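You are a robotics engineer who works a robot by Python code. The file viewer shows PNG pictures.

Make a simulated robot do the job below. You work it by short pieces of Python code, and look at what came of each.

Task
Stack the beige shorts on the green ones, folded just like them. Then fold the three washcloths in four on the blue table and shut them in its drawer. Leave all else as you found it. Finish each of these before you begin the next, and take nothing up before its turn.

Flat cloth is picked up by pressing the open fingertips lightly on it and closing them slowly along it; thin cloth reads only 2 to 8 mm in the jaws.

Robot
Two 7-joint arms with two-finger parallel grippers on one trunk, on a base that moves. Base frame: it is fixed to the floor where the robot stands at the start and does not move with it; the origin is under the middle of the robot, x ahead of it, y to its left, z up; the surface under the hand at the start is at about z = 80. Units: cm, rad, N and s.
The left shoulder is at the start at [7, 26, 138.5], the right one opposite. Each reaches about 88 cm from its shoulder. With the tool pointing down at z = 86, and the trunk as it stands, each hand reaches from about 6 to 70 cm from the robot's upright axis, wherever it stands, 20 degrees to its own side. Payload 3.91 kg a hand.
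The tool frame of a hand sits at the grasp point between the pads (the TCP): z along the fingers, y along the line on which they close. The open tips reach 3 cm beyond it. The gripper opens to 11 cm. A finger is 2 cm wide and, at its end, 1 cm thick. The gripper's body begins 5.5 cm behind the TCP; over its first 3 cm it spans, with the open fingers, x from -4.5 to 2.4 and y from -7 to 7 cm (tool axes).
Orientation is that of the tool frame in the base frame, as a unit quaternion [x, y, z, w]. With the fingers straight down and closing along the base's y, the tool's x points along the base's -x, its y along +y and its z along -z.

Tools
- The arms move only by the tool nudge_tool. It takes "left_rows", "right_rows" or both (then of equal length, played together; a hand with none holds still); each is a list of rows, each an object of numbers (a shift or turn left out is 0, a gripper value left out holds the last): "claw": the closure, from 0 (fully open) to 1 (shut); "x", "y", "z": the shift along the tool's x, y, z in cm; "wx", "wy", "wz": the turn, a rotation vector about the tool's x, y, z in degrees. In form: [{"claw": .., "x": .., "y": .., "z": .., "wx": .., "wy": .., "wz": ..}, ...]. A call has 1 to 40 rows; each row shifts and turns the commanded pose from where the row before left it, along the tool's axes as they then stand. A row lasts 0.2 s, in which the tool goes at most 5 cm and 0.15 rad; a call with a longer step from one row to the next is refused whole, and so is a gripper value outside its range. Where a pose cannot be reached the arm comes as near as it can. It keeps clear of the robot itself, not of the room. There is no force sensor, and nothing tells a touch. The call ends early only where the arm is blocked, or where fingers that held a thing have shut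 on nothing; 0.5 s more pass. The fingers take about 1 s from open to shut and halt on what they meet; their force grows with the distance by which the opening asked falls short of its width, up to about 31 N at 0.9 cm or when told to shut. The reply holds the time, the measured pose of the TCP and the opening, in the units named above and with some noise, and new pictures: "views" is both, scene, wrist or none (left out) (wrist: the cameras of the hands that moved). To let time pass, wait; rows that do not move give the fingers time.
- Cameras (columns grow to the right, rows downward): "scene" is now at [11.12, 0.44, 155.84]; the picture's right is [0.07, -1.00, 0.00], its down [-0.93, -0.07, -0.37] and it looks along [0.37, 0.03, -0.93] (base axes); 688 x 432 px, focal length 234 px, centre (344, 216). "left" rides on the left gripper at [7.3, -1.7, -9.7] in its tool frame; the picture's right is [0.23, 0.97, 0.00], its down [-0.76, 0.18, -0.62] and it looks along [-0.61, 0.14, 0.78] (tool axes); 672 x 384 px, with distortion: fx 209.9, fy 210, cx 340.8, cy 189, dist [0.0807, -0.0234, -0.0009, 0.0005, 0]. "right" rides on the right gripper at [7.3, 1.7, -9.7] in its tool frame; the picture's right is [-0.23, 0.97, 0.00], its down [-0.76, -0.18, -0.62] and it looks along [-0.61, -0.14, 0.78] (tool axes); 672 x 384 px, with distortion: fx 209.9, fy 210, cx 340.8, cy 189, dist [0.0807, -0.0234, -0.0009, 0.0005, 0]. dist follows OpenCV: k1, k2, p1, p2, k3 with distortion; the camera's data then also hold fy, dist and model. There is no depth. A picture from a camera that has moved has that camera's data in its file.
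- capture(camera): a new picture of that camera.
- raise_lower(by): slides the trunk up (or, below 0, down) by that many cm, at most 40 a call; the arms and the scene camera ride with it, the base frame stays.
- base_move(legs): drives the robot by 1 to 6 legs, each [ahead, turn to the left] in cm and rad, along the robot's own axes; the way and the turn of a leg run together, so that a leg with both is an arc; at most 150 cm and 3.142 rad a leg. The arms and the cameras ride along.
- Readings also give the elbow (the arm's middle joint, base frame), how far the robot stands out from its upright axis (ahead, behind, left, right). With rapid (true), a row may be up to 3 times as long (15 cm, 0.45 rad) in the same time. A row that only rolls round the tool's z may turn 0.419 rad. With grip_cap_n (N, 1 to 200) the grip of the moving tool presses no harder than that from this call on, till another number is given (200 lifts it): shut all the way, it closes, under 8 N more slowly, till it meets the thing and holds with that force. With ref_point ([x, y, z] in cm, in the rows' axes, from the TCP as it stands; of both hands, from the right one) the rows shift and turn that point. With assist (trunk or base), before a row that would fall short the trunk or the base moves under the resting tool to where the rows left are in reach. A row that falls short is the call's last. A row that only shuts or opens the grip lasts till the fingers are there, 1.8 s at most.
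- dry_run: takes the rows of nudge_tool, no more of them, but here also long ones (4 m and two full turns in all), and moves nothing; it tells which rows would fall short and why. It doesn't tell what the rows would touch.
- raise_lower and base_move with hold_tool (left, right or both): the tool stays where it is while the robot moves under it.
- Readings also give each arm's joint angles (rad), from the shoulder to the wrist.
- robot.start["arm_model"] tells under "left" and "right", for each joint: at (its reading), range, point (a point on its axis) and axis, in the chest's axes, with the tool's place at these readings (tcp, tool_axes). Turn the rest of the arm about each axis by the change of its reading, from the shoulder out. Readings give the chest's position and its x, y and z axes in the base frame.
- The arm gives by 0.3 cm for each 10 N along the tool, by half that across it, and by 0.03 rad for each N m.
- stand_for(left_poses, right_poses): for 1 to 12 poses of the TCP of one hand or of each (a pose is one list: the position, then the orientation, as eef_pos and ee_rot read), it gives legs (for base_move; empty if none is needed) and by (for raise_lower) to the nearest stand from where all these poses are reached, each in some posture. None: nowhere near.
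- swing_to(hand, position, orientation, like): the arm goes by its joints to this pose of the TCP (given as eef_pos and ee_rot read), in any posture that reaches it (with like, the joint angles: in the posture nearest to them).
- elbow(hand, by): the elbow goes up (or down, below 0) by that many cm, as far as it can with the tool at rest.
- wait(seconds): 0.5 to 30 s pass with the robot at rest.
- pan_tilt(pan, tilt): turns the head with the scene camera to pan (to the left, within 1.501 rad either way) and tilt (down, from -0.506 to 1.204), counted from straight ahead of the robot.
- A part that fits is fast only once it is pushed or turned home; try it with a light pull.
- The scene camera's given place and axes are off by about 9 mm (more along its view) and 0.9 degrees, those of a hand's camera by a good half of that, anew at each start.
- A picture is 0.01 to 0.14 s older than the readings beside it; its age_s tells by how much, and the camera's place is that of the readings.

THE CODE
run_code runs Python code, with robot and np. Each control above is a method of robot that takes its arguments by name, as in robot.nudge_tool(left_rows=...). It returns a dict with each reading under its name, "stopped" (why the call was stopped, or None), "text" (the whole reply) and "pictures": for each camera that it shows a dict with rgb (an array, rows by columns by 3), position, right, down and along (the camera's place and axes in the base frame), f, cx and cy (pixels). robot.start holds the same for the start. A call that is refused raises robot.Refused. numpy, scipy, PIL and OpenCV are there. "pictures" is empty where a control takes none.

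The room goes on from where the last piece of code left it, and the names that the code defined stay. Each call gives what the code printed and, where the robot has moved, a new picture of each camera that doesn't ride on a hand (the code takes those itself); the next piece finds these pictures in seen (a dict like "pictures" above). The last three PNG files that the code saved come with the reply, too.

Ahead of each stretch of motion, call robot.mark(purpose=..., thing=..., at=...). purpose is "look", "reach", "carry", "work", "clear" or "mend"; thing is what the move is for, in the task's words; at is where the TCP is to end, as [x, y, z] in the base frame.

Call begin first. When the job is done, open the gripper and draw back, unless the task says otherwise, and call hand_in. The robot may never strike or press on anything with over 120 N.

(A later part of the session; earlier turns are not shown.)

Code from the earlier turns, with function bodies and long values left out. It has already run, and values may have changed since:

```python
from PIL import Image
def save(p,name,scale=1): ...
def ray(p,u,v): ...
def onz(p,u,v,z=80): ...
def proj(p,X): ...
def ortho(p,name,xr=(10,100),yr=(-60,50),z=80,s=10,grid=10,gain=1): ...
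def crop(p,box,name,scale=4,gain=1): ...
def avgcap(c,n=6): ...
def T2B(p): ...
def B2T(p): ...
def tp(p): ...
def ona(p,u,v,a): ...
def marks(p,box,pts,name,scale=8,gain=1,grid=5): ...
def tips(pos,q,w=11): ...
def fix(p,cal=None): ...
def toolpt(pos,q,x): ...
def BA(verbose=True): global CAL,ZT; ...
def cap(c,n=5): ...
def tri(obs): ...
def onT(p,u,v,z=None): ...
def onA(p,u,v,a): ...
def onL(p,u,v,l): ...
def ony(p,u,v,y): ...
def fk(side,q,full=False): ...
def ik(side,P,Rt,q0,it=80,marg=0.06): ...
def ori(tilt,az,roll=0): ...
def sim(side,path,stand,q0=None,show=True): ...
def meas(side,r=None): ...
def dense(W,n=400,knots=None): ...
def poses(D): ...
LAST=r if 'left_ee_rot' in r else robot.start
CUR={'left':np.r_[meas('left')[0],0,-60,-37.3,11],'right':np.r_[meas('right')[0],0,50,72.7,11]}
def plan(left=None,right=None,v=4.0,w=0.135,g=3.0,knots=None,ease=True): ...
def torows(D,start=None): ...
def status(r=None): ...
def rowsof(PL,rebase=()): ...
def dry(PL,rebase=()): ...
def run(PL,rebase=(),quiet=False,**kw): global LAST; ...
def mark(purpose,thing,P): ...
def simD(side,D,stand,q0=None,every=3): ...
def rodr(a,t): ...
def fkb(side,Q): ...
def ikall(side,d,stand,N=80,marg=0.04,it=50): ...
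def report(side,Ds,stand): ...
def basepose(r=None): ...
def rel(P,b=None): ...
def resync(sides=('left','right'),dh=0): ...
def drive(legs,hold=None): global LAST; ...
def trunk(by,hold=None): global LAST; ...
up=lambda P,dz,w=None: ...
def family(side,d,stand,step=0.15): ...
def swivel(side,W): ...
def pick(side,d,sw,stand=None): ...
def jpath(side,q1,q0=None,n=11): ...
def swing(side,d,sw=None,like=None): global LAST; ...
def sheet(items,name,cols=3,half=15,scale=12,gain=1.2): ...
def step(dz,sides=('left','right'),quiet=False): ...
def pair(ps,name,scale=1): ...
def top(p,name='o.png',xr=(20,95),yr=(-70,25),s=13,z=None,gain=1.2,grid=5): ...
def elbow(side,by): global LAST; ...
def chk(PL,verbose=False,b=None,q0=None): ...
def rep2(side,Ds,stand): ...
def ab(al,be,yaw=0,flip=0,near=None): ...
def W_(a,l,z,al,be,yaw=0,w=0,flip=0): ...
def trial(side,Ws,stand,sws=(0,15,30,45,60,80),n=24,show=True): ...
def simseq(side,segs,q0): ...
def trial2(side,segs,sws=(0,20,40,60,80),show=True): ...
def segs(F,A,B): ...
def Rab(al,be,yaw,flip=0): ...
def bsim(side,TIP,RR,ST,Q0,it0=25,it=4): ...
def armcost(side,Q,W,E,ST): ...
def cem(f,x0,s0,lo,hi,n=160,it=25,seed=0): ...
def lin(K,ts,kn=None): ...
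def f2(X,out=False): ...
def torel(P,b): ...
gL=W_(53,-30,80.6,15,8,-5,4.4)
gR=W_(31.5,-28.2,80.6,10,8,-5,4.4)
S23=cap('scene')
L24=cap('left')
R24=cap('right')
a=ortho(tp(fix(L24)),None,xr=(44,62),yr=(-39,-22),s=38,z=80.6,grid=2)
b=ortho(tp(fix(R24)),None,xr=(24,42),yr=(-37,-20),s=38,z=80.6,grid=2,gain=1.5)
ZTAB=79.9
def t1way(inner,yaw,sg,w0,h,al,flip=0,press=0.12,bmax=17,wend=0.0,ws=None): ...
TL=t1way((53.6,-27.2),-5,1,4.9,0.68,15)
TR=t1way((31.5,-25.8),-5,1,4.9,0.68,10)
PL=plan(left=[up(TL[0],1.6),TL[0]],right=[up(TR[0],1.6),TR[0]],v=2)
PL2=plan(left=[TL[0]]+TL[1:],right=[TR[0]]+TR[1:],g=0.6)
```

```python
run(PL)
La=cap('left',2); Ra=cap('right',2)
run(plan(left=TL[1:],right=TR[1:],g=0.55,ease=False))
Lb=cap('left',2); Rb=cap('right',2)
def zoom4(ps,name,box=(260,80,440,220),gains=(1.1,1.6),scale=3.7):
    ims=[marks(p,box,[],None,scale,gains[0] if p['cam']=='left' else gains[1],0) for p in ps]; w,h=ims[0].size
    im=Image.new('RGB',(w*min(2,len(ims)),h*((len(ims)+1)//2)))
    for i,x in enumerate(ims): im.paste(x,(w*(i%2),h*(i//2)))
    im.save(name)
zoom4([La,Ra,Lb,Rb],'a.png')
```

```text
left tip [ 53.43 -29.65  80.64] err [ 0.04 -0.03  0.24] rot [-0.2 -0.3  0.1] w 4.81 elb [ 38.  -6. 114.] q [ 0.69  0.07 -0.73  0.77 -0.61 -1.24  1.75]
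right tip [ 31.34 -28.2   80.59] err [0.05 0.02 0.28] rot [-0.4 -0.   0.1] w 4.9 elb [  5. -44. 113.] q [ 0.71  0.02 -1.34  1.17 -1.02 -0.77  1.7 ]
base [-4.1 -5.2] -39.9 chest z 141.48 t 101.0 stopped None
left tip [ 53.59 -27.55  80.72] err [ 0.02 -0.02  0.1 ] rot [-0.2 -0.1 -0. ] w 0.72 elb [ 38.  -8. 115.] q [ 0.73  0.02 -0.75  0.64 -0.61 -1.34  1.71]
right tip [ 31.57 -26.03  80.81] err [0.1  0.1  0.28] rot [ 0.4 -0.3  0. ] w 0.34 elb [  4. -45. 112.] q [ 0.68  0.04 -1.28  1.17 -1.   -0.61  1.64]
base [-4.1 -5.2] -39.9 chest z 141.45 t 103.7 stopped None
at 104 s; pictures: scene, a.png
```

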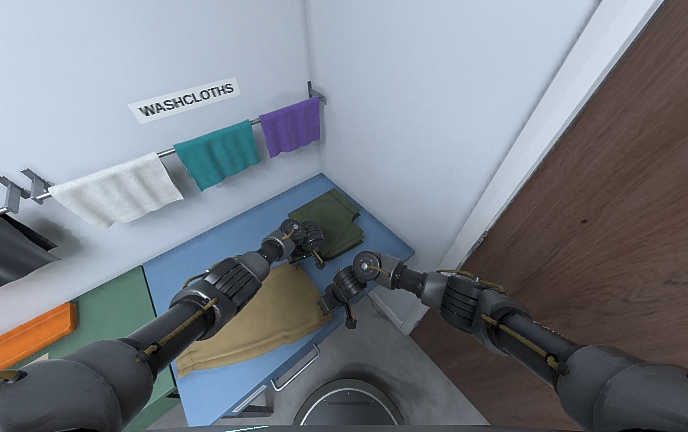

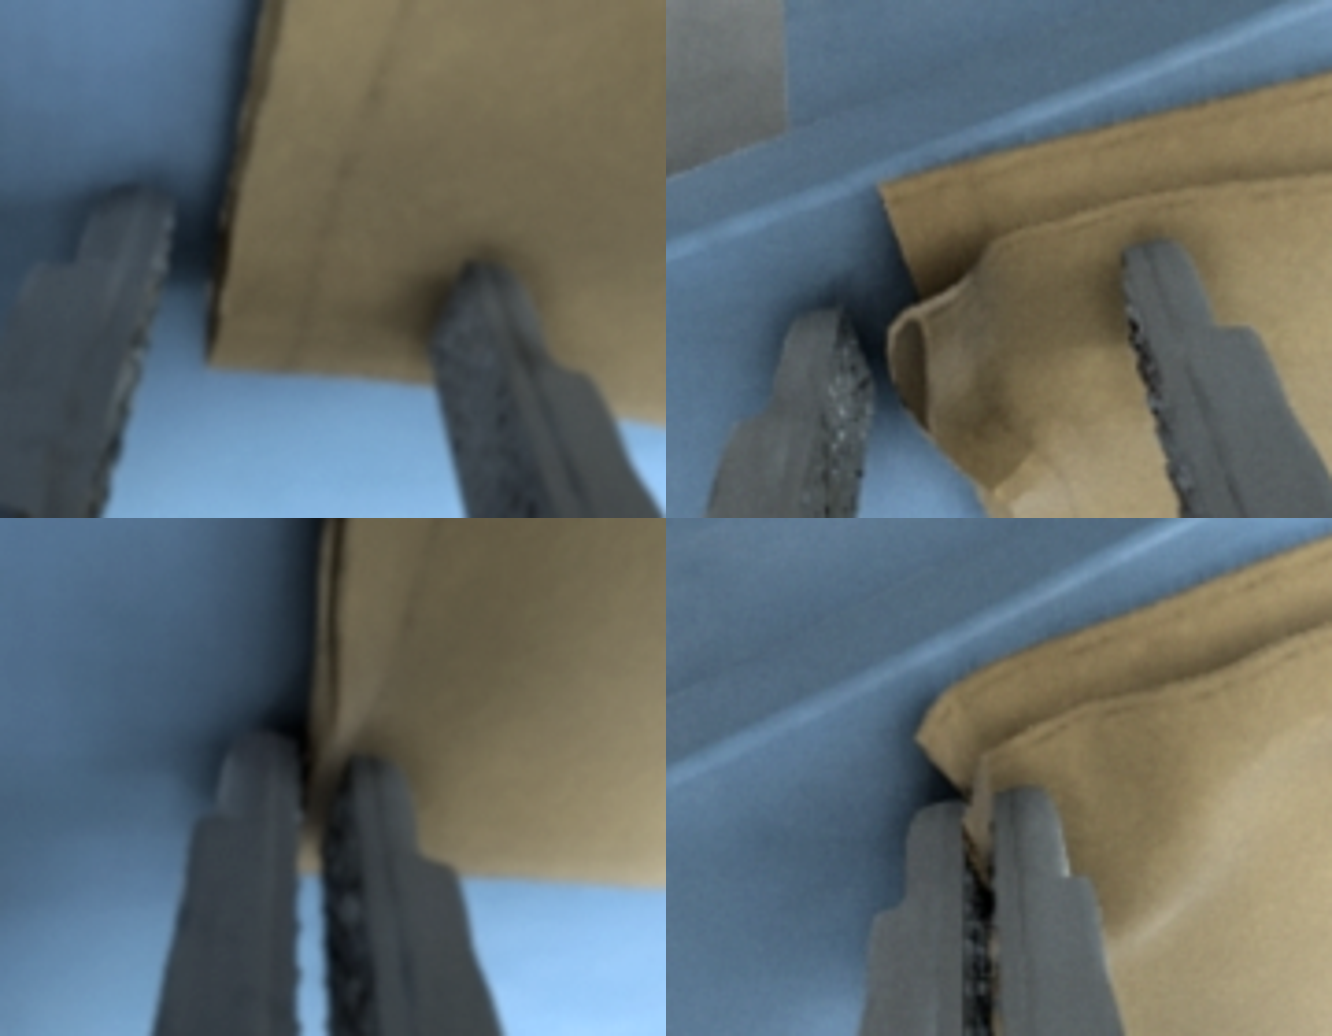

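```python
Rb=cap('right'); Lb=cap('left'); S25=cap('scene')
marks(Rb,(290,100,410,200),[],'a.png',9,2.0,10); marks(Lb,(250,0,430,180),[],'b.png',5,1.2,10); marks(S25,(280,240,380,340),[],'c.png',9,1.5,10)
```

```text
at 104 s; pictures: a.png, b.png, c.png
```

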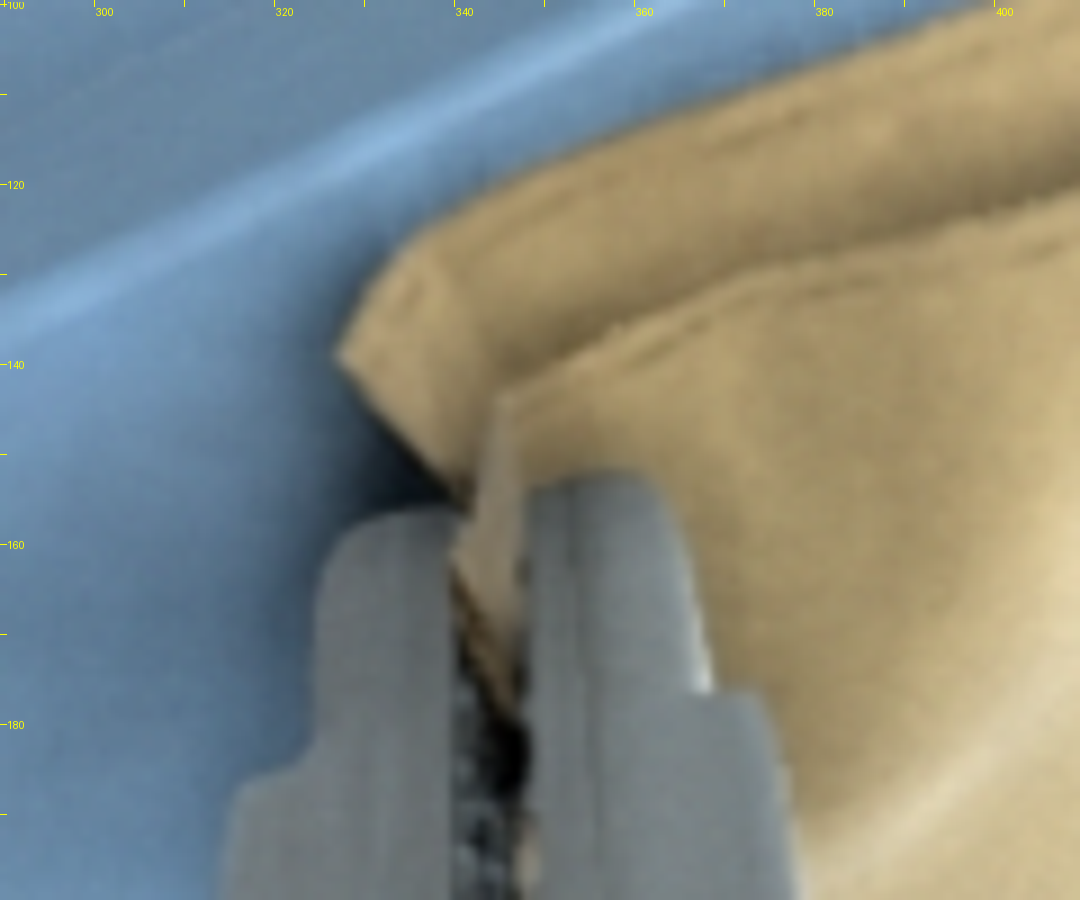

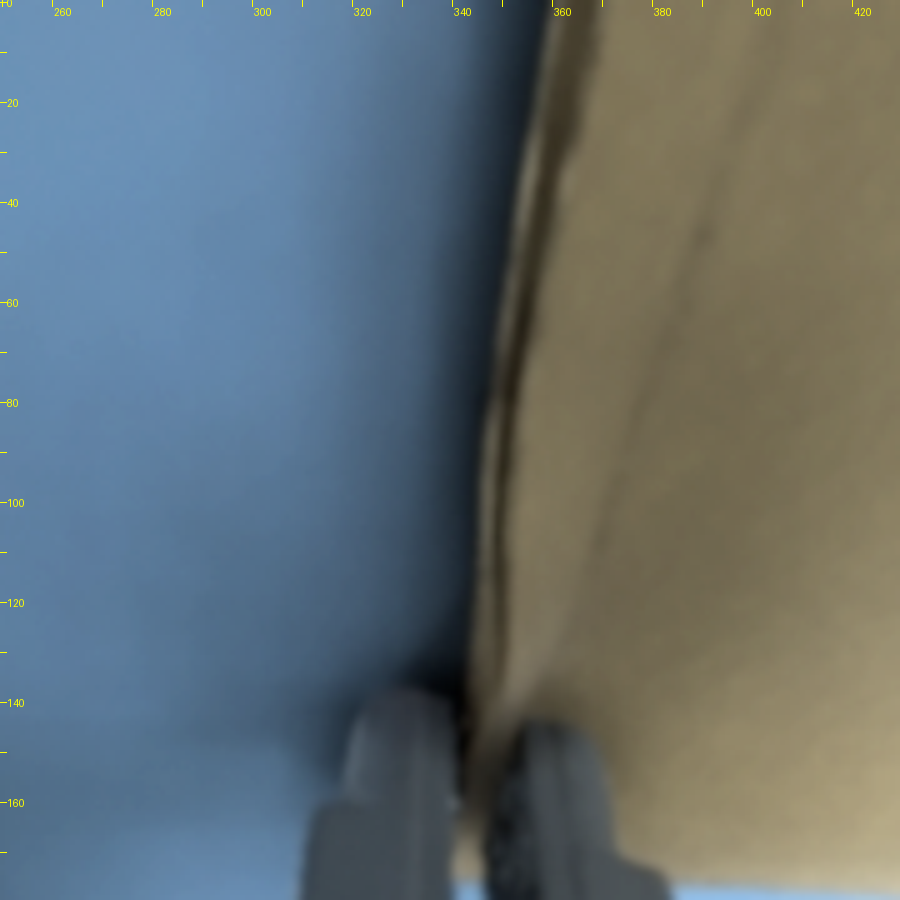

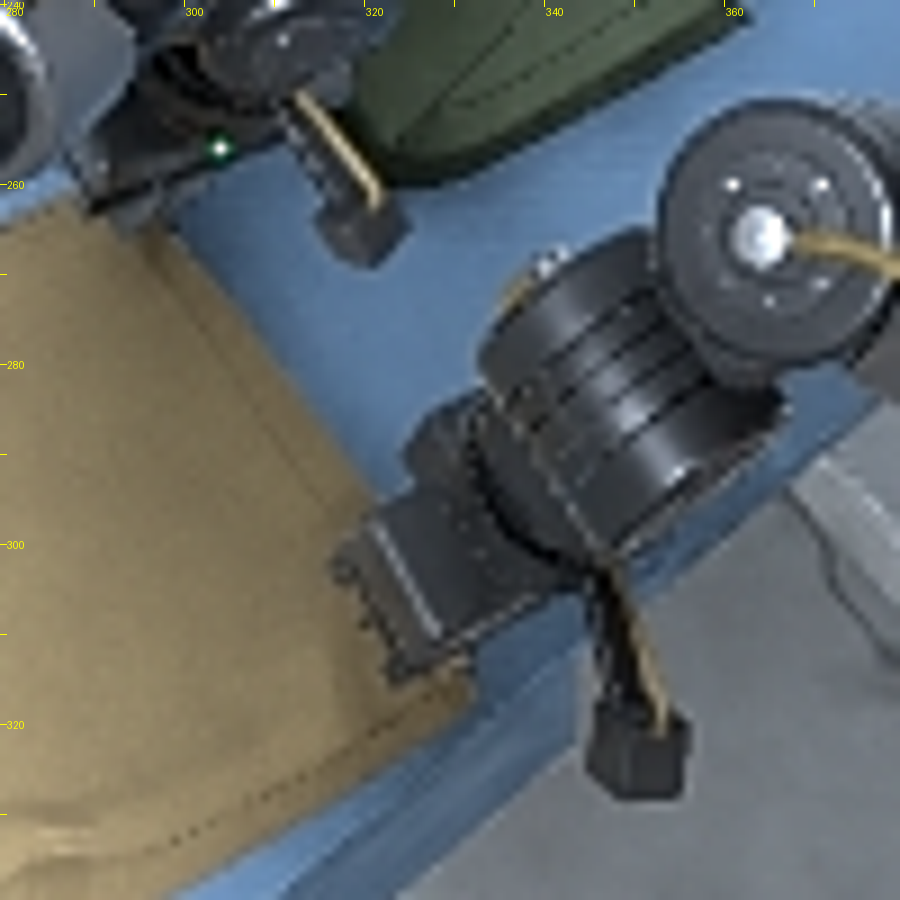

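```python
mark('work','beige shorts',W_(34.3,4,83,26,11,-3))
PL=plan(left=[W_(53.7,-26.2,85.5,22,12,-5)],right=[W_(31.6,-24.8,85.5,14,22,-5)],v=2); chk(PL); run(PL)
Lb=cap('left'); Rb=cap('right'); zoom4([Lb,Rb],'a.png',box=(250,40,450,220),scale=3.4)
```

```text
left n 4 err 0.0 elbow l -8..-2 zmin 112 end [ 38.  -2. 112.] wrist lmin -33 amax 48 camz 90.7 j2min 0.02 margin j2 0.45 qend [ 0.59  0.15 -0.66  1.12 -0.77 -1.54  1.86]
right n 4 err 0.0 elbow l -46..-44 zmin 112 end [  2. -46. 112.] wrist lmin -39 amax 27 camz 92.6 j2min 0.04 margin j5 0.41 qend [ 0.67  0.11 -1.22  1.38 -1.05 -0.63  1.75]
left tip [ 53.8  -26.15  85.51] err [0.1  0.05 0.01] rot [-0.1 -0.  -0.1] w 0.29 elb [ 38.  -2. 112.] q [ 0.6   0.15 -0.66  1.11 -0.81 -1.54  1.89]
right tip [ 31.64 -24.84  85.55] err [ 0.04 -0.04  0.05] rot [-0.1 -0.   0.1] w 0.29 elb [  2. -46. 112.] q [ 0.66  0.11 -1.22  1.38 -1.06 -0.63  1.75]
base [-4.1 -5.2] -39.9 chest z 141.46 t 105.0 stopped None
at 105 s; pictures: scene, a.png
```

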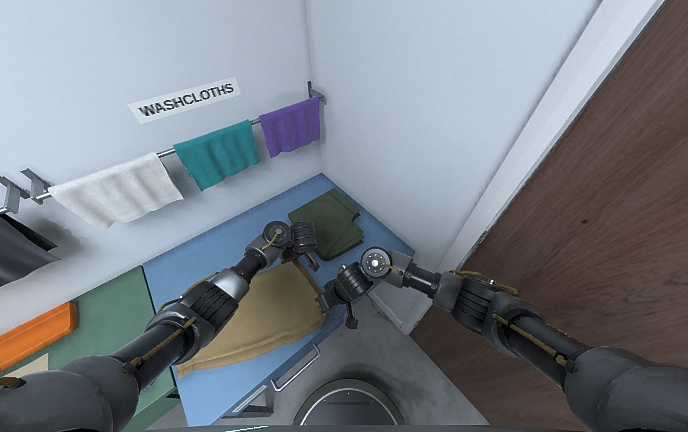

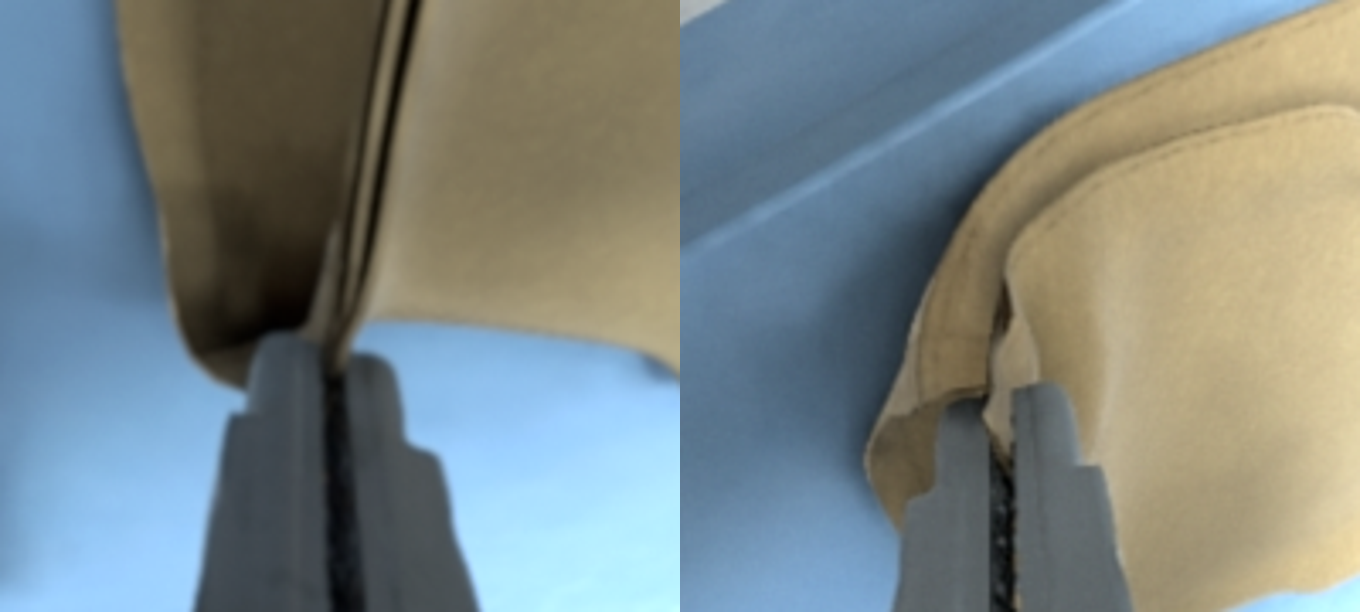

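```python
PL=plan(left=[W_(54.2,-21.5,91,29,2,-5),W_(55,-12,94.5,40,-8,-5)],right=[W_(32.2,-19.7,91,20,30,-4),W_(33,-10.2,94.5,28,42,-3)],v=2.6); ok=chk(PL)
if 'every row' in dry(PL)['text']:
    run(PL)
    pair([cap('left',2),cap('right',2)],'a.png')
    b=basepose(); B=b.copy(); B[2]=-2
    for s in ('left','right'):
        Q,W,E=simseq(s,[(np.tile(CUR[s],(10,1)),b,B)],np.array(LAST[s+'_joint angles'])); print(s,E,'\n',np.c_[Q,W[:,3]][::3].round(2))
```

```text
left n 8 err 0.0 elbow l -2..21 zmin 108 end [ 44.  21. 116.] wrist lmin -30 amax 48 camz 94.5 j2min 0.15 margin j6 0.40 qend [ 0.39  0.77 -0.87  2.   -0.75 -1.43  2.34]
right n 8 err 0.0 elbow l -46..-41 zmin 108 end [ -1. -41. 108.] wrist lmin -39 amax 26 camz 96.6 j2min 0.05 margin j5 0.40 qend [ 0.46  0.05 -1.18  1.67 -0.77 -0.66  1.73]
rows 8
every row is in reach
left tip [ 54.98 -12.    94.43] err [-0.02  0.   -0.07] rot [-0.1  0.2 -0.3] w 0.29 elb [ 44.  21. 116.] q [ 0.39  0.78 -0.88  2.   -0.68 -1.42  2.29]
right tip [ 33.03 -10.27  94.48] err [ 0.03 -0.07 -0.02] rot [-0.1  0.  -0.2] w 0.29 elb [ -1. -41. 108.] q [ 0.46  0.05 -1.18  1.67 -0.77 -0.66  1.73]
base [-4.1 -5.2] -39.9 chest z 141.47 t 107.5 stopped None
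left 0.019899069678219326 
 [[  0.39   0.78  -0.88   2.    -0.68  -1.43   2.29  43.62  20.91 115.74]
 [  0.62   0.57  -1.1    1.83  -0.67  -1.37   2.2   40.65  21.1  115.26]
 [  0.79   0.35  -1.29   1.63  -0.61  -1.27   2.11  37.48  20.95 116.32]
 [  0.89   0.1   -1.42   1.41  -0.54  -1.13   2.    33.48  20.08 117.86]]
right 0.013256650802914596 
 [[  0.46   0.05  -1.18   1.66  -0.77  -0.66   1.73  -1.21 -40.71 108.01]
 [  0.39   0.23  -1.11   1.84  -0.66  -0.74   1.77   1.2  -44.01 107.28]
 [  0.28   0.4   -1.04   1.99  -0.49  -0.8    1.76   3.93 -47.04 107.36]
 [  0.11   0.55  -0.97   2.13  -0.25  -0.84   1.67   6.82 -49.58 108.35]]
at 108 s; pictures: scene, a.png
```

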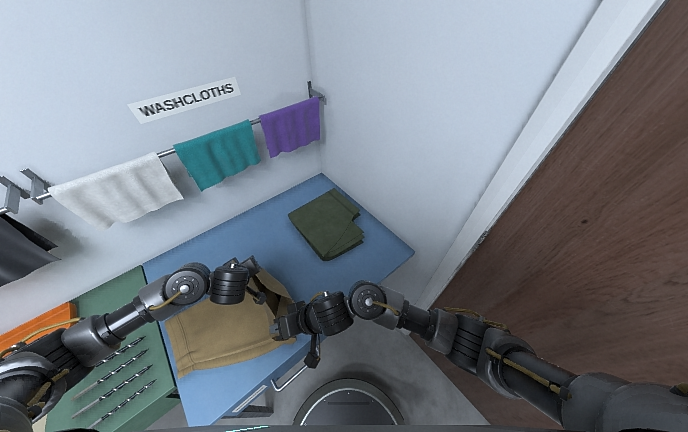

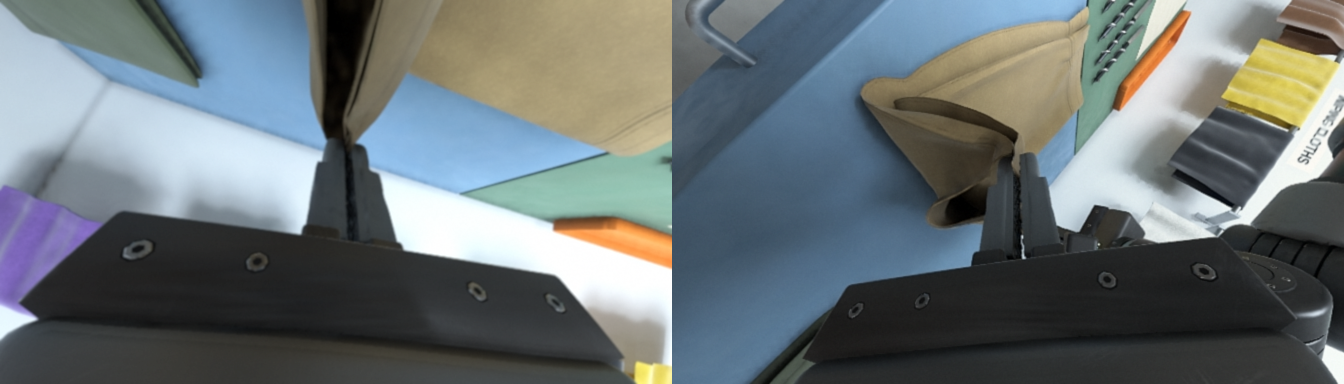

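```python
import inspect
print(status())
print(basepose())
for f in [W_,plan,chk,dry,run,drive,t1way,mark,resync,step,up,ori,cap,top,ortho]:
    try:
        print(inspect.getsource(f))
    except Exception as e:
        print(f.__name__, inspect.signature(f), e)
p=cap('scene',3)
save(p['rgb'],'s.png') if True else None
```

```text
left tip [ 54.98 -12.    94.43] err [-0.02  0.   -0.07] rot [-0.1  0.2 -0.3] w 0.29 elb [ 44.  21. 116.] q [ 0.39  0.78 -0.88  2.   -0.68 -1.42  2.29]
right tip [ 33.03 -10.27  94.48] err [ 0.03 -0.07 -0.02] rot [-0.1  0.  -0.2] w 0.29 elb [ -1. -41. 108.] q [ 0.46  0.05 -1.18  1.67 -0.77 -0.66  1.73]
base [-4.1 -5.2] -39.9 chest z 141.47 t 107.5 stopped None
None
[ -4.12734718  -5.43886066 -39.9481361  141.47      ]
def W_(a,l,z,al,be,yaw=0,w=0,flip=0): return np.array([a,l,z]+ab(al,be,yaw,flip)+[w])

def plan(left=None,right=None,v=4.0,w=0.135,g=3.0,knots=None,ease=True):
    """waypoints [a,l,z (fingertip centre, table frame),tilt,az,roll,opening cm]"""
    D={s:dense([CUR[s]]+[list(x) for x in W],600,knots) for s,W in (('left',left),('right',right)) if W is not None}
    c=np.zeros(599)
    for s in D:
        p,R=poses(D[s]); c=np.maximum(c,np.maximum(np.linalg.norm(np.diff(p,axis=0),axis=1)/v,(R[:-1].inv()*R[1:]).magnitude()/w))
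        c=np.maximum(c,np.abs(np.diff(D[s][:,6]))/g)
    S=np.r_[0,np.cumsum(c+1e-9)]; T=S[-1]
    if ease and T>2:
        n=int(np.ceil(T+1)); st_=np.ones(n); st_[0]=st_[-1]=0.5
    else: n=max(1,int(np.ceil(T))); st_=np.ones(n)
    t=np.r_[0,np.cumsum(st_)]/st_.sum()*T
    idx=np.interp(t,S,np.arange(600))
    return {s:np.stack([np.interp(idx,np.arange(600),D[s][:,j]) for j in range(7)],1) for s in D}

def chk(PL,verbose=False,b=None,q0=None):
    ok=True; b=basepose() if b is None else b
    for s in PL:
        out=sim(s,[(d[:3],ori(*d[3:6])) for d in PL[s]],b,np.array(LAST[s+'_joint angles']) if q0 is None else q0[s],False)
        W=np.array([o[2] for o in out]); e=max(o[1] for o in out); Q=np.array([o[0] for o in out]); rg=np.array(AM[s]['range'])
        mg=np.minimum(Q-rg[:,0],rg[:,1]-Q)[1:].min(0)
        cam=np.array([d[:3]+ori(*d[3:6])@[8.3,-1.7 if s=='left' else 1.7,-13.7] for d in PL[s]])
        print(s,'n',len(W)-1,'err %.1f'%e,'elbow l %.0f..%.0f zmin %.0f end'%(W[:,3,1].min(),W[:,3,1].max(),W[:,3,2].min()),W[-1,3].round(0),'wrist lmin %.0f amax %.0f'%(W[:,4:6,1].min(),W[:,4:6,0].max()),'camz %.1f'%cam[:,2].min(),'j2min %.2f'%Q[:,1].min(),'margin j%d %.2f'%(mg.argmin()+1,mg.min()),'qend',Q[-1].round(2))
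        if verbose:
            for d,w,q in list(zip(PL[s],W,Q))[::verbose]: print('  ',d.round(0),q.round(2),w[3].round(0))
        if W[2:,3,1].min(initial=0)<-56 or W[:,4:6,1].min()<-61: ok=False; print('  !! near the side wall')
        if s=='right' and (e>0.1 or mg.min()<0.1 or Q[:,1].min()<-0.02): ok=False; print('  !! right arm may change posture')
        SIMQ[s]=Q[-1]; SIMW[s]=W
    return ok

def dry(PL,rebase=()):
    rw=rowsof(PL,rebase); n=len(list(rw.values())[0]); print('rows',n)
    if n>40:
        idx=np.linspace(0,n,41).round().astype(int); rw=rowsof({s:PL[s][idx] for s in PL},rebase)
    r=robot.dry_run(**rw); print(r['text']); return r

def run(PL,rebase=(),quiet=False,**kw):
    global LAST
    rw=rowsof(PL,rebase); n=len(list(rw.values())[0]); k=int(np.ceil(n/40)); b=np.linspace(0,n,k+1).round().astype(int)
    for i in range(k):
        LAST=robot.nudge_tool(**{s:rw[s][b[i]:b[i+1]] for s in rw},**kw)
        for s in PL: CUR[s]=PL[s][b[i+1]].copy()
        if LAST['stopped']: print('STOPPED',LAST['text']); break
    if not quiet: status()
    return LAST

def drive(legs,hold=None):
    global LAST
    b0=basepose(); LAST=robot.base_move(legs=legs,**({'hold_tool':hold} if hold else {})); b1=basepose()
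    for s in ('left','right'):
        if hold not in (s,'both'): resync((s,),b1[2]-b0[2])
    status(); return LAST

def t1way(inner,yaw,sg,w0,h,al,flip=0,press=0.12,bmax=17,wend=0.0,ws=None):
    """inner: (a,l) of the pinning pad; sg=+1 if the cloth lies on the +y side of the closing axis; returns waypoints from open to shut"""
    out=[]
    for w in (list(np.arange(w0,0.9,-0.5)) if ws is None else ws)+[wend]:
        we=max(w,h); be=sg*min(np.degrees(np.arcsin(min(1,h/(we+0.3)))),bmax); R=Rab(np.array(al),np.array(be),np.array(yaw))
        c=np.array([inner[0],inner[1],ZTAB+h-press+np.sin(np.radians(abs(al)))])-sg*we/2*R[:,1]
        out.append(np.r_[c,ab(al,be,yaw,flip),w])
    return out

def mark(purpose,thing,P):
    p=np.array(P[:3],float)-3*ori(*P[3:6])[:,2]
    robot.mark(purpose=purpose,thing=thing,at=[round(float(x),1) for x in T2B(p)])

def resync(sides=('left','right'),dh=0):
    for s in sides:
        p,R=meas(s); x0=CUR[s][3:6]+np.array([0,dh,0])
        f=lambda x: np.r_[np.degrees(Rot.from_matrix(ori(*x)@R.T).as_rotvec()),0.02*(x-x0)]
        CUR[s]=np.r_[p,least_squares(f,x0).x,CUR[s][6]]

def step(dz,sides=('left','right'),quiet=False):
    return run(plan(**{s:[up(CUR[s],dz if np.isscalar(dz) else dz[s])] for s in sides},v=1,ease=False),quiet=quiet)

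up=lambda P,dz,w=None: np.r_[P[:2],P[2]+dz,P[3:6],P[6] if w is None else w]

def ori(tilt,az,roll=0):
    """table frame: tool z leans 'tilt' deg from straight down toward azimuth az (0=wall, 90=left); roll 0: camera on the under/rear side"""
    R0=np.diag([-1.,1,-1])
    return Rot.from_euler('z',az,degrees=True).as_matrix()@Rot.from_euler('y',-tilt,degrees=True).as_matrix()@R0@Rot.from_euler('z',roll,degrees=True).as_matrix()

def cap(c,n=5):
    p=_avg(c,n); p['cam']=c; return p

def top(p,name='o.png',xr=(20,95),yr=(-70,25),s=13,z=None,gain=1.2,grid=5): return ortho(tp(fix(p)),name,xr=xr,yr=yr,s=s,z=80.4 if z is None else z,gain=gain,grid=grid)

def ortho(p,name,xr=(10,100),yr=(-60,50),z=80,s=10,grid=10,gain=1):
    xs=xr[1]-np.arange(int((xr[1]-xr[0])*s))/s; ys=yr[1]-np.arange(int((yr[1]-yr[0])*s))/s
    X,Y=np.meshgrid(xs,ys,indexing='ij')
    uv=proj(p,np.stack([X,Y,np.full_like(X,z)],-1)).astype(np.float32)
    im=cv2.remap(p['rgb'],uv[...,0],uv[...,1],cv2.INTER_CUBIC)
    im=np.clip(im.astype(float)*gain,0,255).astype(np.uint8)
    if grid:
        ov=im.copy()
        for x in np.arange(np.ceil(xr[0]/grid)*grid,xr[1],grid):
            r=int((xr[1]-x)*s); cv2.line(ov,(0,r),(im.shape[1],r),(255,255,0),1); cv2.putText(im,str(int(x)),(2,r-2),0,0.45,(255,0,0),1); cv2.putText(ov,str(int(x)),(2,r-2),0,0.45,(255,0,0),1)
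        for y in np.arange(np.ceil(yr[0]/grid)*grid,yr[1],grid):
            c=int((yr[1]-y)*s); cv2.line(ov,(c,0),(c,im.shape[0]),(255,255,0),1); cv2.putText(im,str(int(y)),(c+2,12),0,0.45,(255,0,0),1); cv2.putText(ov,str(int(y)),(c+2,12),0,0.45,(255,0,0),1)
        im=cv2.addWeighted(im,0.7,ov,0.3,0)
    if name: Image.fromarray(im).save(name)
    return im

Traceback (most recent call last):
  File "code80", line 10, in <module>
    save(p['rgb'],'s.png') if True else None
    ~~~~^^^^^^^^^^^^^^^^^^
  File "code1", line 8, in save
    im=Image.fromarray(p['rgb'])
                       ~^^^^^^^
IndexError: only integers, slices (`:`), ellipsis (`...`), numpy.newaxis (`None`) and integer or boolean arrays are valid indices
at 109 s; pictures: none, as the robot has not moved
```

```python
save(p,'s.png')
pl=cap('left',3); pr=cap('right',3)
pair([pl,pr],'w.png')
```

```text
at 109 s; pictures: s.png, w.png
```

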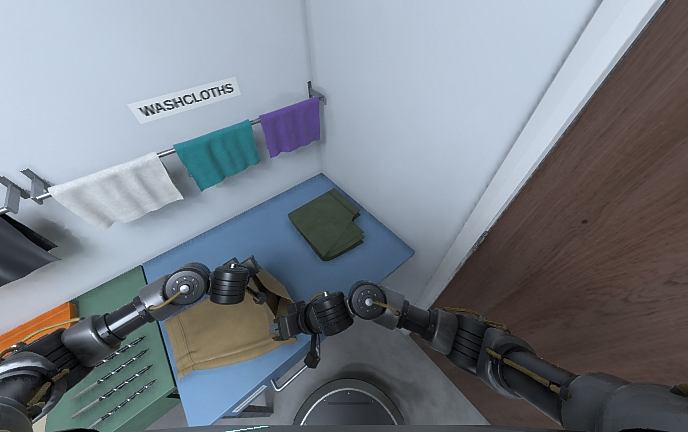

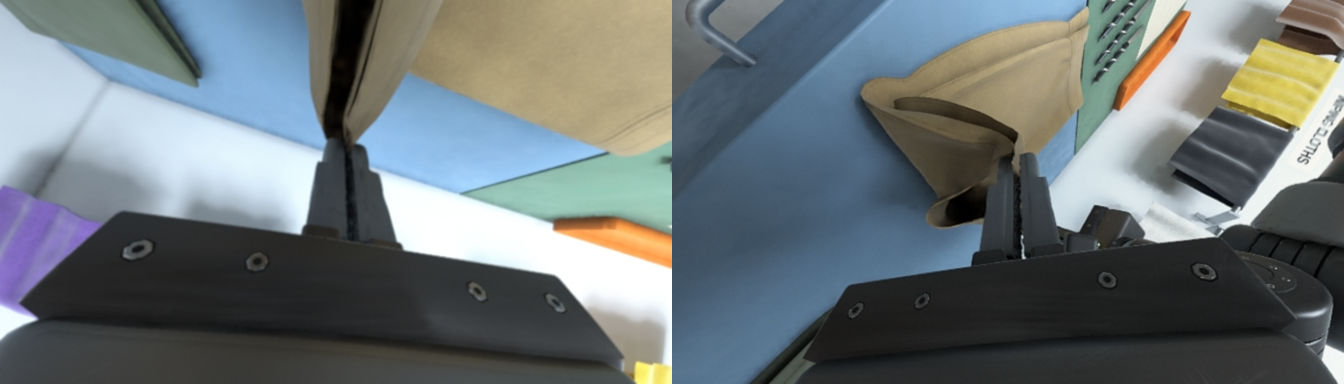

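```python
b0=basepose()
for hd in (-8,-3,2):
    b1=np.array([b0[0],b0[1],hd,b0[3]])
    q0={}
    for s in ('left','right'):
        QQ,WW,E=simseq(s,[([CUR[s]]*15,b0,b1)],np.array(LAST[s+'_joint angles']))
        q0[s]=QQ[-1]; print(hd,s,'E',round(E,2),QQ[-1].round(2),WW[:,3,1].min().round(),WW[:,3,1].max().round())
    PL=plan(left=[W_(55.7,0,91,33,-20,-5),W_(56.2,5.5,83,27,-33,-5)],right=[W_(34,2,91,27,25,-3),W_(34.3,7.4,83,26,11,-3)],v=3)
    chk(PL,b=b1,q0=q0)
```

```text
-8 left E 0.02 [ 0.85  0.22 -1.36  1.52 -0.57 -1.2   2.05] 21.0 21.0
-8 right E 0.01 [ 0.2   0.48 -1.    2.07 -0.37 -0.83  1.72] -48.0 -41.0
left n 9 err 0.0 elbow l 21..36 zmin 117 end [ 30.  36. 117.] wrist lmin -8 amax 47 camz 91.0 j2min 0.22 margin j2 0.66 qend [ 0.67  0.62 -1.31  1.29 -0.33 -0.2   1.9 ]
right n 9 err 0.0 elbow l -48..-25 zmin 106 end [ 16. -25. 108.] wrist lmin -30 amax 24 camz 91.8 j2min -0.16 margin j2 0.24 qend [ 0.42 -0.16 -1.51  1.28  0.06 -1.23  1.45]
  !! right arm may change posture
-3 left E 0.02 [ 0.88  0.12 -1.41  1.42 -0.55 -1.15  2.01] 20.0 21.0
-3 right E 0.01 [ 0.13  0.54 -0.97  2.12 -0.27 -0.84  1.67] -49.0 -41.0
left n 9 err 0.0 elbow l 20..35 zmin 116 end [ 28.  35. 116.] wrist lmin -8 amax 47 camz 91.0 j2min 0.12 margin j2 0.57 qend [ 0.72  0.51 -1.33  1.19 -0.38 -0.17  1.86]
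right n 9 err 0.0 elbow l -49..-25 zmin 105 end [ 16. -25. 107.] wrist lmin -30 amax 24 camz 91.8 j2min -0.11 margin j2 0.29 qend [ 0.39 -0.11 -1.48  1.34  0.22 -1.26  1.34]
  !! right arm may change posture
2 left E 0.02 [ 0.91  0.02 -1.46  1.33 -0.52 -1.09  1.97] 20.0 21.0
2 right E 0.01 [ 0.04  0.59 -0.94  2.16 -0.15 -0.85  1.62] -50.0 -41.0
left n 9 err 0.0 elbow l 20..34 zmin 116 end [ 27.  33. 116.] wrist lmin -8 amax 47 camz 91.0 j2min 0.02 margin j2 0.47 qend [ 0.77  0.39 -1.35  1.08 -0.43 -0.13  1.82]
right n 9 err 0.0 elbow l -50..-25 zmin 105 end [ 17. -25. 106.] wrist lmin -30 amax 24 camz 91.8 j2min -0.07 margin j2 0.33 qend [ 0.34 -0.07 -1.43  1.39  0.43 -1.28  1.17]
  !! right arm may change posture
at 109 s; pictures: none, as the robot has not moved
```

```python
def arcstand(b,legs,n=8):
    out=[np.array(b,float)]
    for d,t in legs:
        for i in range(n):
            c=out[-1].copy(); h=np.radians(c[2])+t/n/2
            c[0]+=d/n*np.cos(h); c[1]+=d/n*np.sin(h); c[2]+=np.degrees(t/n); out.append(c)
    return out
PL=plan(left=[W_(55.7,0,91,33,-20,-5),W_(56.2,5.5,83,27,-33,-5)],right=[W_(34,2,91,27,25,-3),W_(34.3,7.4,83,26,11,-3)],v=3)
for legs in ([[0,np.radians(46)]],[[-6,np.radians(42)]],[[-6,0.1],[0,np.radians(36)]],[[0,np.radians(52)]]):
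    S=arcstand(b0,legs); q0={}
    for s in ('left','right'):
        QQ,WW,E=simseq(s,[([CUR[s]]*2,S[i],S[i+1]) for i in range(len(S)-1)],np.array(LAST[s+'_joint angles']))
        q0[s]=QQ[-1]; print(np.round(S[-1],1),s,'E',round(E,2),QQ[-1].round(2),WW[:,3,1].min().round(),WW[:,3,1].max().round())
    chk(PL,b=S[-1],q0=q0)
```

```text
[ -4.1  -5.4   6.1 141.5] left E 0.02 [ 0.92 -0.06 -1.49  1.25 -0.51 -1.03  1.94] 19.0 21.0
[ -4.1  -5.4   6.1 141.5] right E 0.02 [-0.03  0.63 -0.91  2.2  -0.05 -0.84  1.56] -51.0 -41.0
left n 9 err 0.0 elbow l 19..33 zmin 116 end [ 26.  32. 116.] wrist lmin -8 amax 47 camz 91.0 j2min -0.06 margin j2 0.38 qend [ 0.81  0.29 -1.37  0.97 -0.46 -0.09  1.78]
right n 9 err 0.0 elbow l -51..-24 zmin 105 end [ 16. -24. 106.] wrist lmin -30 amax 24 camz 91.8 j2min -0.05 margin j4 0.33 qend [ 0.29 -0.05 -1.38  1.42  0.65 -1.27  0.96]
  !! right arm may change posture
[ -9.7  -3.5   2.1 141.5] left E 0.02 [ 0.96 -0.09 -1.44  1.03 -0.47 -0.92  1.87] 17.0 21.0
[ -9.7  -3.5   2.1 141.5] right E 0.01 [ 0.18  0.62 -0.88  2.07 -0.36 -0.76  1.82] -49.0 -41.0
left n 9 err 0.0 elbow l 17..31 zmin 117 end [ 25.  28. 117.] wrist lmin -8 amax 47 camz 91.0 j2min -0.09 margin j2 0.35 qend [ 0.85  0.19 -1.31  0.68 -0.49  0.02  1.72]
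right n 9 err 0.0 elbow l -49..-25 zmin 107 end [ 16. -25. 108.] wrist lmin -30 amax 24 camz 91.8 j2min -0.01 margin j2 0.39 qend [ 0.48 -0.01 -1.35  1.35 -0.1  -1.23  1.61]
[ -8.9  -1.8   1.8 141.5] left E 0.02 [ 0.95 -0.12 -1.43  1.02 -0.45 -0.94  1.84] 18.0 21.0
[ -8.9  -1.8   1.8 141.5] right E 0.01 [ 0.14  0.66 -0.85  2.09 -0.37 -0.73  1.81] -49.0 -40.0
left n 9 err 0.0 elbow l 18..32 zmin 117 end [ 25.  30. 117.] wrist lmin -8 amax 47 camz 91.0 j2min -0.12 margin j2 0.32 qend [ 0.83  0.19 -1.27  0.74 -0.49 -0.04  1.71]
right n 9 err 0.0 elbow l -49..-25 zmin 107 end [ 16. -25. 108.] wrist lmin -30 amax 24 camz 91.8 j2min 0.03 margin j4 0.43 qend [ 0.46  0.03 -1.36  1.42 -0.07 -1.25  1.58]
[ -4.1  -5.4  12.1 141.5] left E 0.02 [ 0.94 -0.19 -1.54  1.12 -0.48 -0.95  1.88] 18.0 21.0
[ -4.1  -5.4  12.1 141.5] right E 0.02 [-0.15  0.68 -0.86  2.24  0.11 -0.83  1.48] -51.0 -41.0
left n 9 err 0.0 elbow l 18..31 zmin 117 end [ 25.  29. 117.] wrist lmin -8 amax 47 camz 91.0 j2min -0.19 margin j2 0.26 qend [ 0.85  0.12 -1.41  0.77 -0.5  -0.01  1.72]
right n 9 err 0.0 elbow l -51..-22 zmin 104 end [ 14. -22. 105.] wrist lmin -30 amax 24 camz 91.8 j2min -0.09 margin j4 0.28 qend [ 0.15 -0.09 -1.21  1.44  0.98 -1.18  0.54]
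  !! right arm may change posture
at 109 s; pictures: none, as the robot has not moved
```

```python
drive([[-3.5,float(np.radians(39.5))]],hold='both'); resync()
print(LAST['text'][:600])
PL=plan(left=[W_(55.7,0,91,33,-20,-5),W_(56.0,4.5,85.5,28,-30,-5)],right=[W_(34,2,91,27,25,-3),W_(34.3,6.4,85.5,26,14,-3)],v=3)
print(chk(PL)); dry(PL)
p=cap('scene',3); top(p,'o.png',xr=(20,85),yr=(-40,25),s=12)
```

```text
left tip [ 55.11 -11.11  94.45] err [ 0.11  0.89 -0.05] rot [0.1 0.2 1. ] w 0.29 elb [ 30.  19. 119.] q [ 0.93  0.01 -1.43  1.22 -0.51 -1.02  1.95]
right tip [33.09 -9.62 94.54] err [0.09 0.58 0.04] rot [-0.2  0.1  0.9] w 0.29 elb [  7. -49. 109.] q [ 0.17  0.59 -0.92  2.09 -0.33 -0.79  1.77]
base [-7.5 -4.5] 0.5 chest z 141.5 t 115.5 stopped None
clock: 115.5
left_eef_pos: [53.21, 10.69, 96.73]
left_ee_rot: [-0.176, 0.922, -0.009, 0.346]
left_width: 0.29
left_joint angles: [0.934, 0.009, -1.431, 1.215, -0.513, -1.023, 1.946]
left_elbow: [20.4, 29.4, 119.3]
right_eef_pos: [33.55, 1.74, 96.51]
right_ee_rot: [-0.077, 0.907, 0.381, 0.16]
right_width: 0.29
right_joint angles: [0.169, 0.588, -0.925, 2.087, -0.332, -0.794, 1.772]
right_elbow: [25.7, -42.5, 109.4]
trunk travel left (down, up): [-92.5, 1.5]
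robot x, y, heading: [-5.16, -7.01, 0.405]
stands out: [63.0, 28.0, 32.0, 53.0]
chest position: [-5.16, -6.76, 141.5]
chest axes: [[0.9199,
left n 8 err 0.0 elbow l 19..33 zmin 117 end [ 26.  33. 117.] wrist lmin -8 amax 47 camz 93.5 j2min 0.01 margin j2 0.45 qend [ 0.82  0.36 -1.32  1.08 -0.47 -0.23  1.84]
right n 8 err 0.0 elbow l -49..-28 zmin 106 end [ 16. -28. 107.] wrist lmin -30 amax 24 camz 94.3 j2min 0.02 margin j2 0.42 qend [ 0.43  0.02 -1.35  1.5   0.01 -1.28  1.51]
True
rows 8
every row is in reach
at 116 s; pictures: scene, o.png
```

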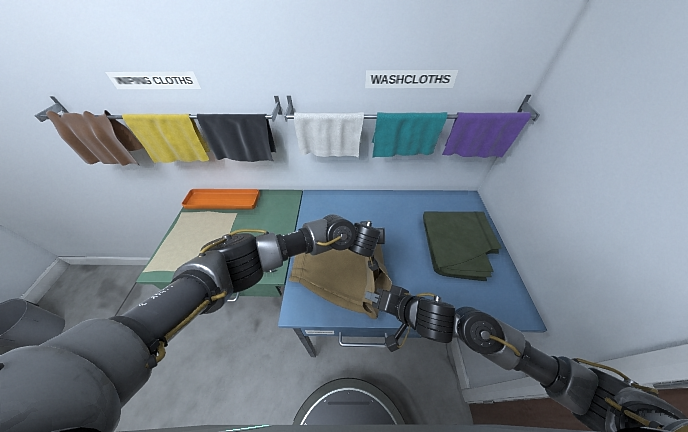

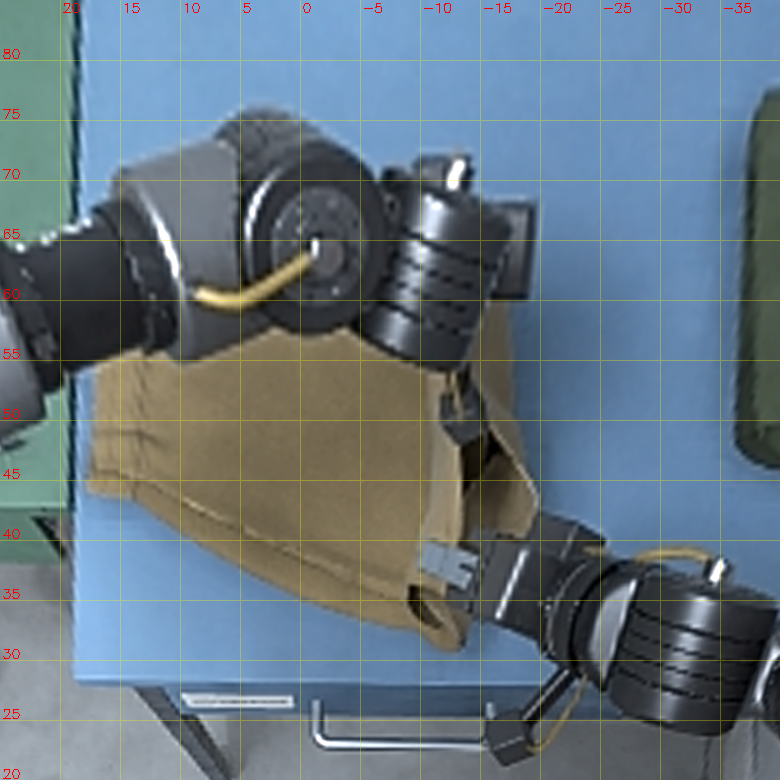

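```python
mark('work','beige shorts',W_(56.2,5.5,83,27,-33,-5))
run(PL)
p=cap('scene',3); top(p,'o.png',xr=(20,85),yr=(-40,25),s=12,z=81.5)
pl=cap('left',3); pr=cap('right',3); pair([pl,pr],'w.png')
```

```text
left tip [56.01  4.48 85.53] err [ 0.01 -0.02  0.03] rot [-0.1 -0.1  0.1] w 0.29 elb [ 26.  33. 117.] q [ 0.81  0.36 -1.3   1.08 -0.48 -0.24  1.82]
right tip [34.29  6.39 85.56] err [-0.01 -0.01  0.06] rot [ 0.2  0.1 -0.2] w 0.29 elb [ 16. -28. 107.] q [ 0.42  0.02 -1.35  1.5   0.02 -1.28  1.5 ]
base [-7.5 -4.5] 0.5 chest z 141.51 t 118.1 stopped None
at 118 s; pictures: scene, o.png, w.png
```

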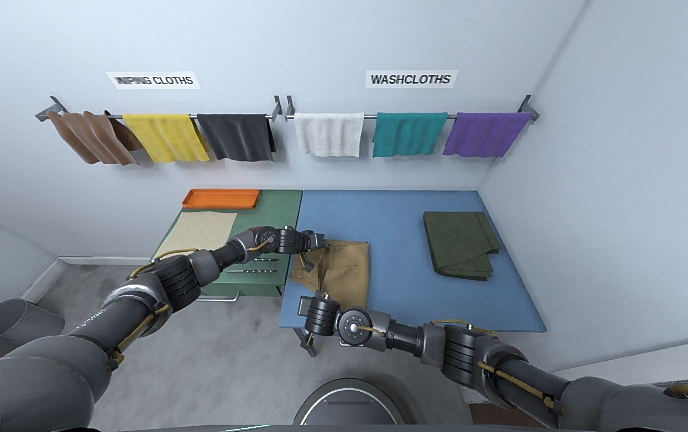

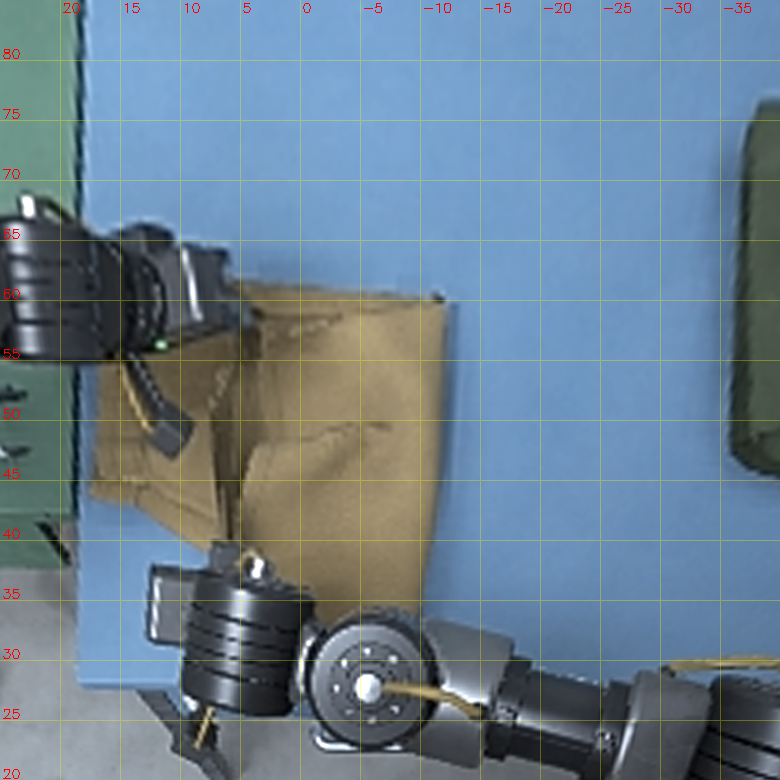

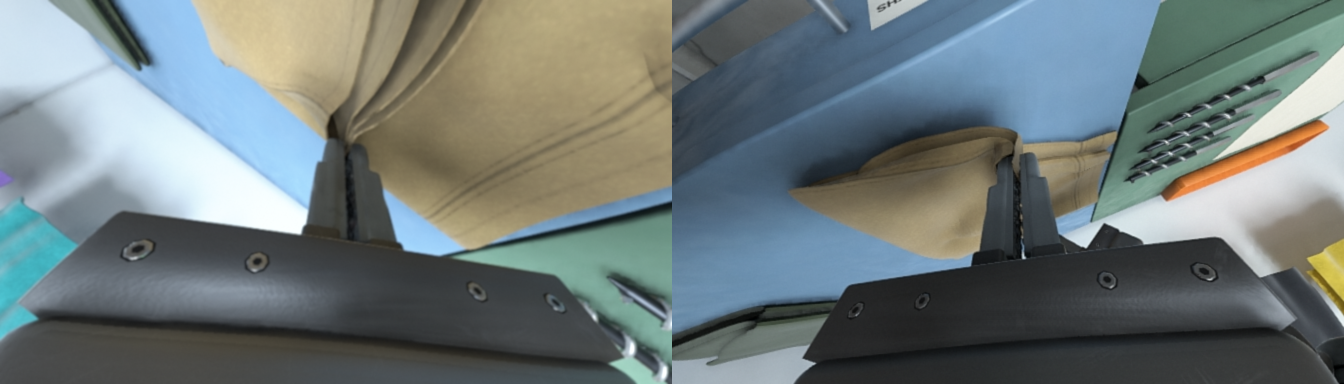

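```python
PL=plan(left=[W_(56.6,5.4,82.6,25,-36,-5)],right=[W_(34.1,7.2,82.3,26,8,-3)],v=1.5)
ok=chk(PL); r=dry(PL)
```

```text
left n 4 err 0.0 elbow l 30..32 zmin 117 end [ 27.  30. 117.] wrist lmin 15 amax 48 camz 90.8 j2min 0.29 margin j2 0.69 qend [ 0.81  0.29 -1.3   0.8  -0.49  0.05  1.76]
right n 4 err 0.0 elbow l -28..-25 zmin 107 end [ 16. -25. 108.] wrist lmin -5 amax 24 camz 91.1 j2min -0.07 margin j2 0.33 qend [ 0.45 -0.07 -1.42  1.31  0.03 -1.28  1.5 ]
  !! right arm may change posture
rows 4
every row is in reach
at 118 s; pictures: scene
```

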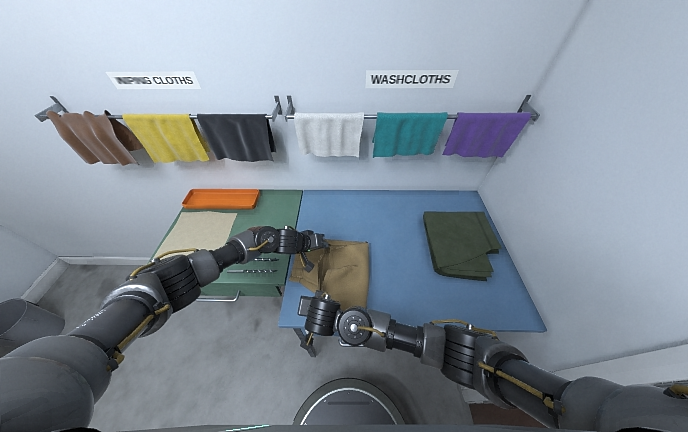

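```python
run(PL)
p=cap('scene',3); top(p,'o.png',xr=(20,75),yr=(-25,25),s=16,z=81.5)
pl=cap('left',3); pr=cap('right',3); pair([pl,pr],'w.png')
```

```text
left tip [56.56  5.43 82.63] err [-0.04  0.03  0.03] rot [ 0.2 -0.2 -0. ] w 0.29 elb [ 27.  30. 117.] q [ 0.81  0.29 -1.29  0.81 -0.5   0.04  1.75]
right tip [34.14  7.21 82.36] err [0.04 0.01 0.06] rot [ 0.1  0.1 -0.2] w 0.29 elb [ 16. -25. 108.] q [ 0.45 -0.07 -1.42  1.32  0.04 -1.28  1.49]
base [-7.5 -4.5] 0.5 chest z 141.51 t 119.6 stopped None
at 120 s; pictures: scene, o.png, w.png
```

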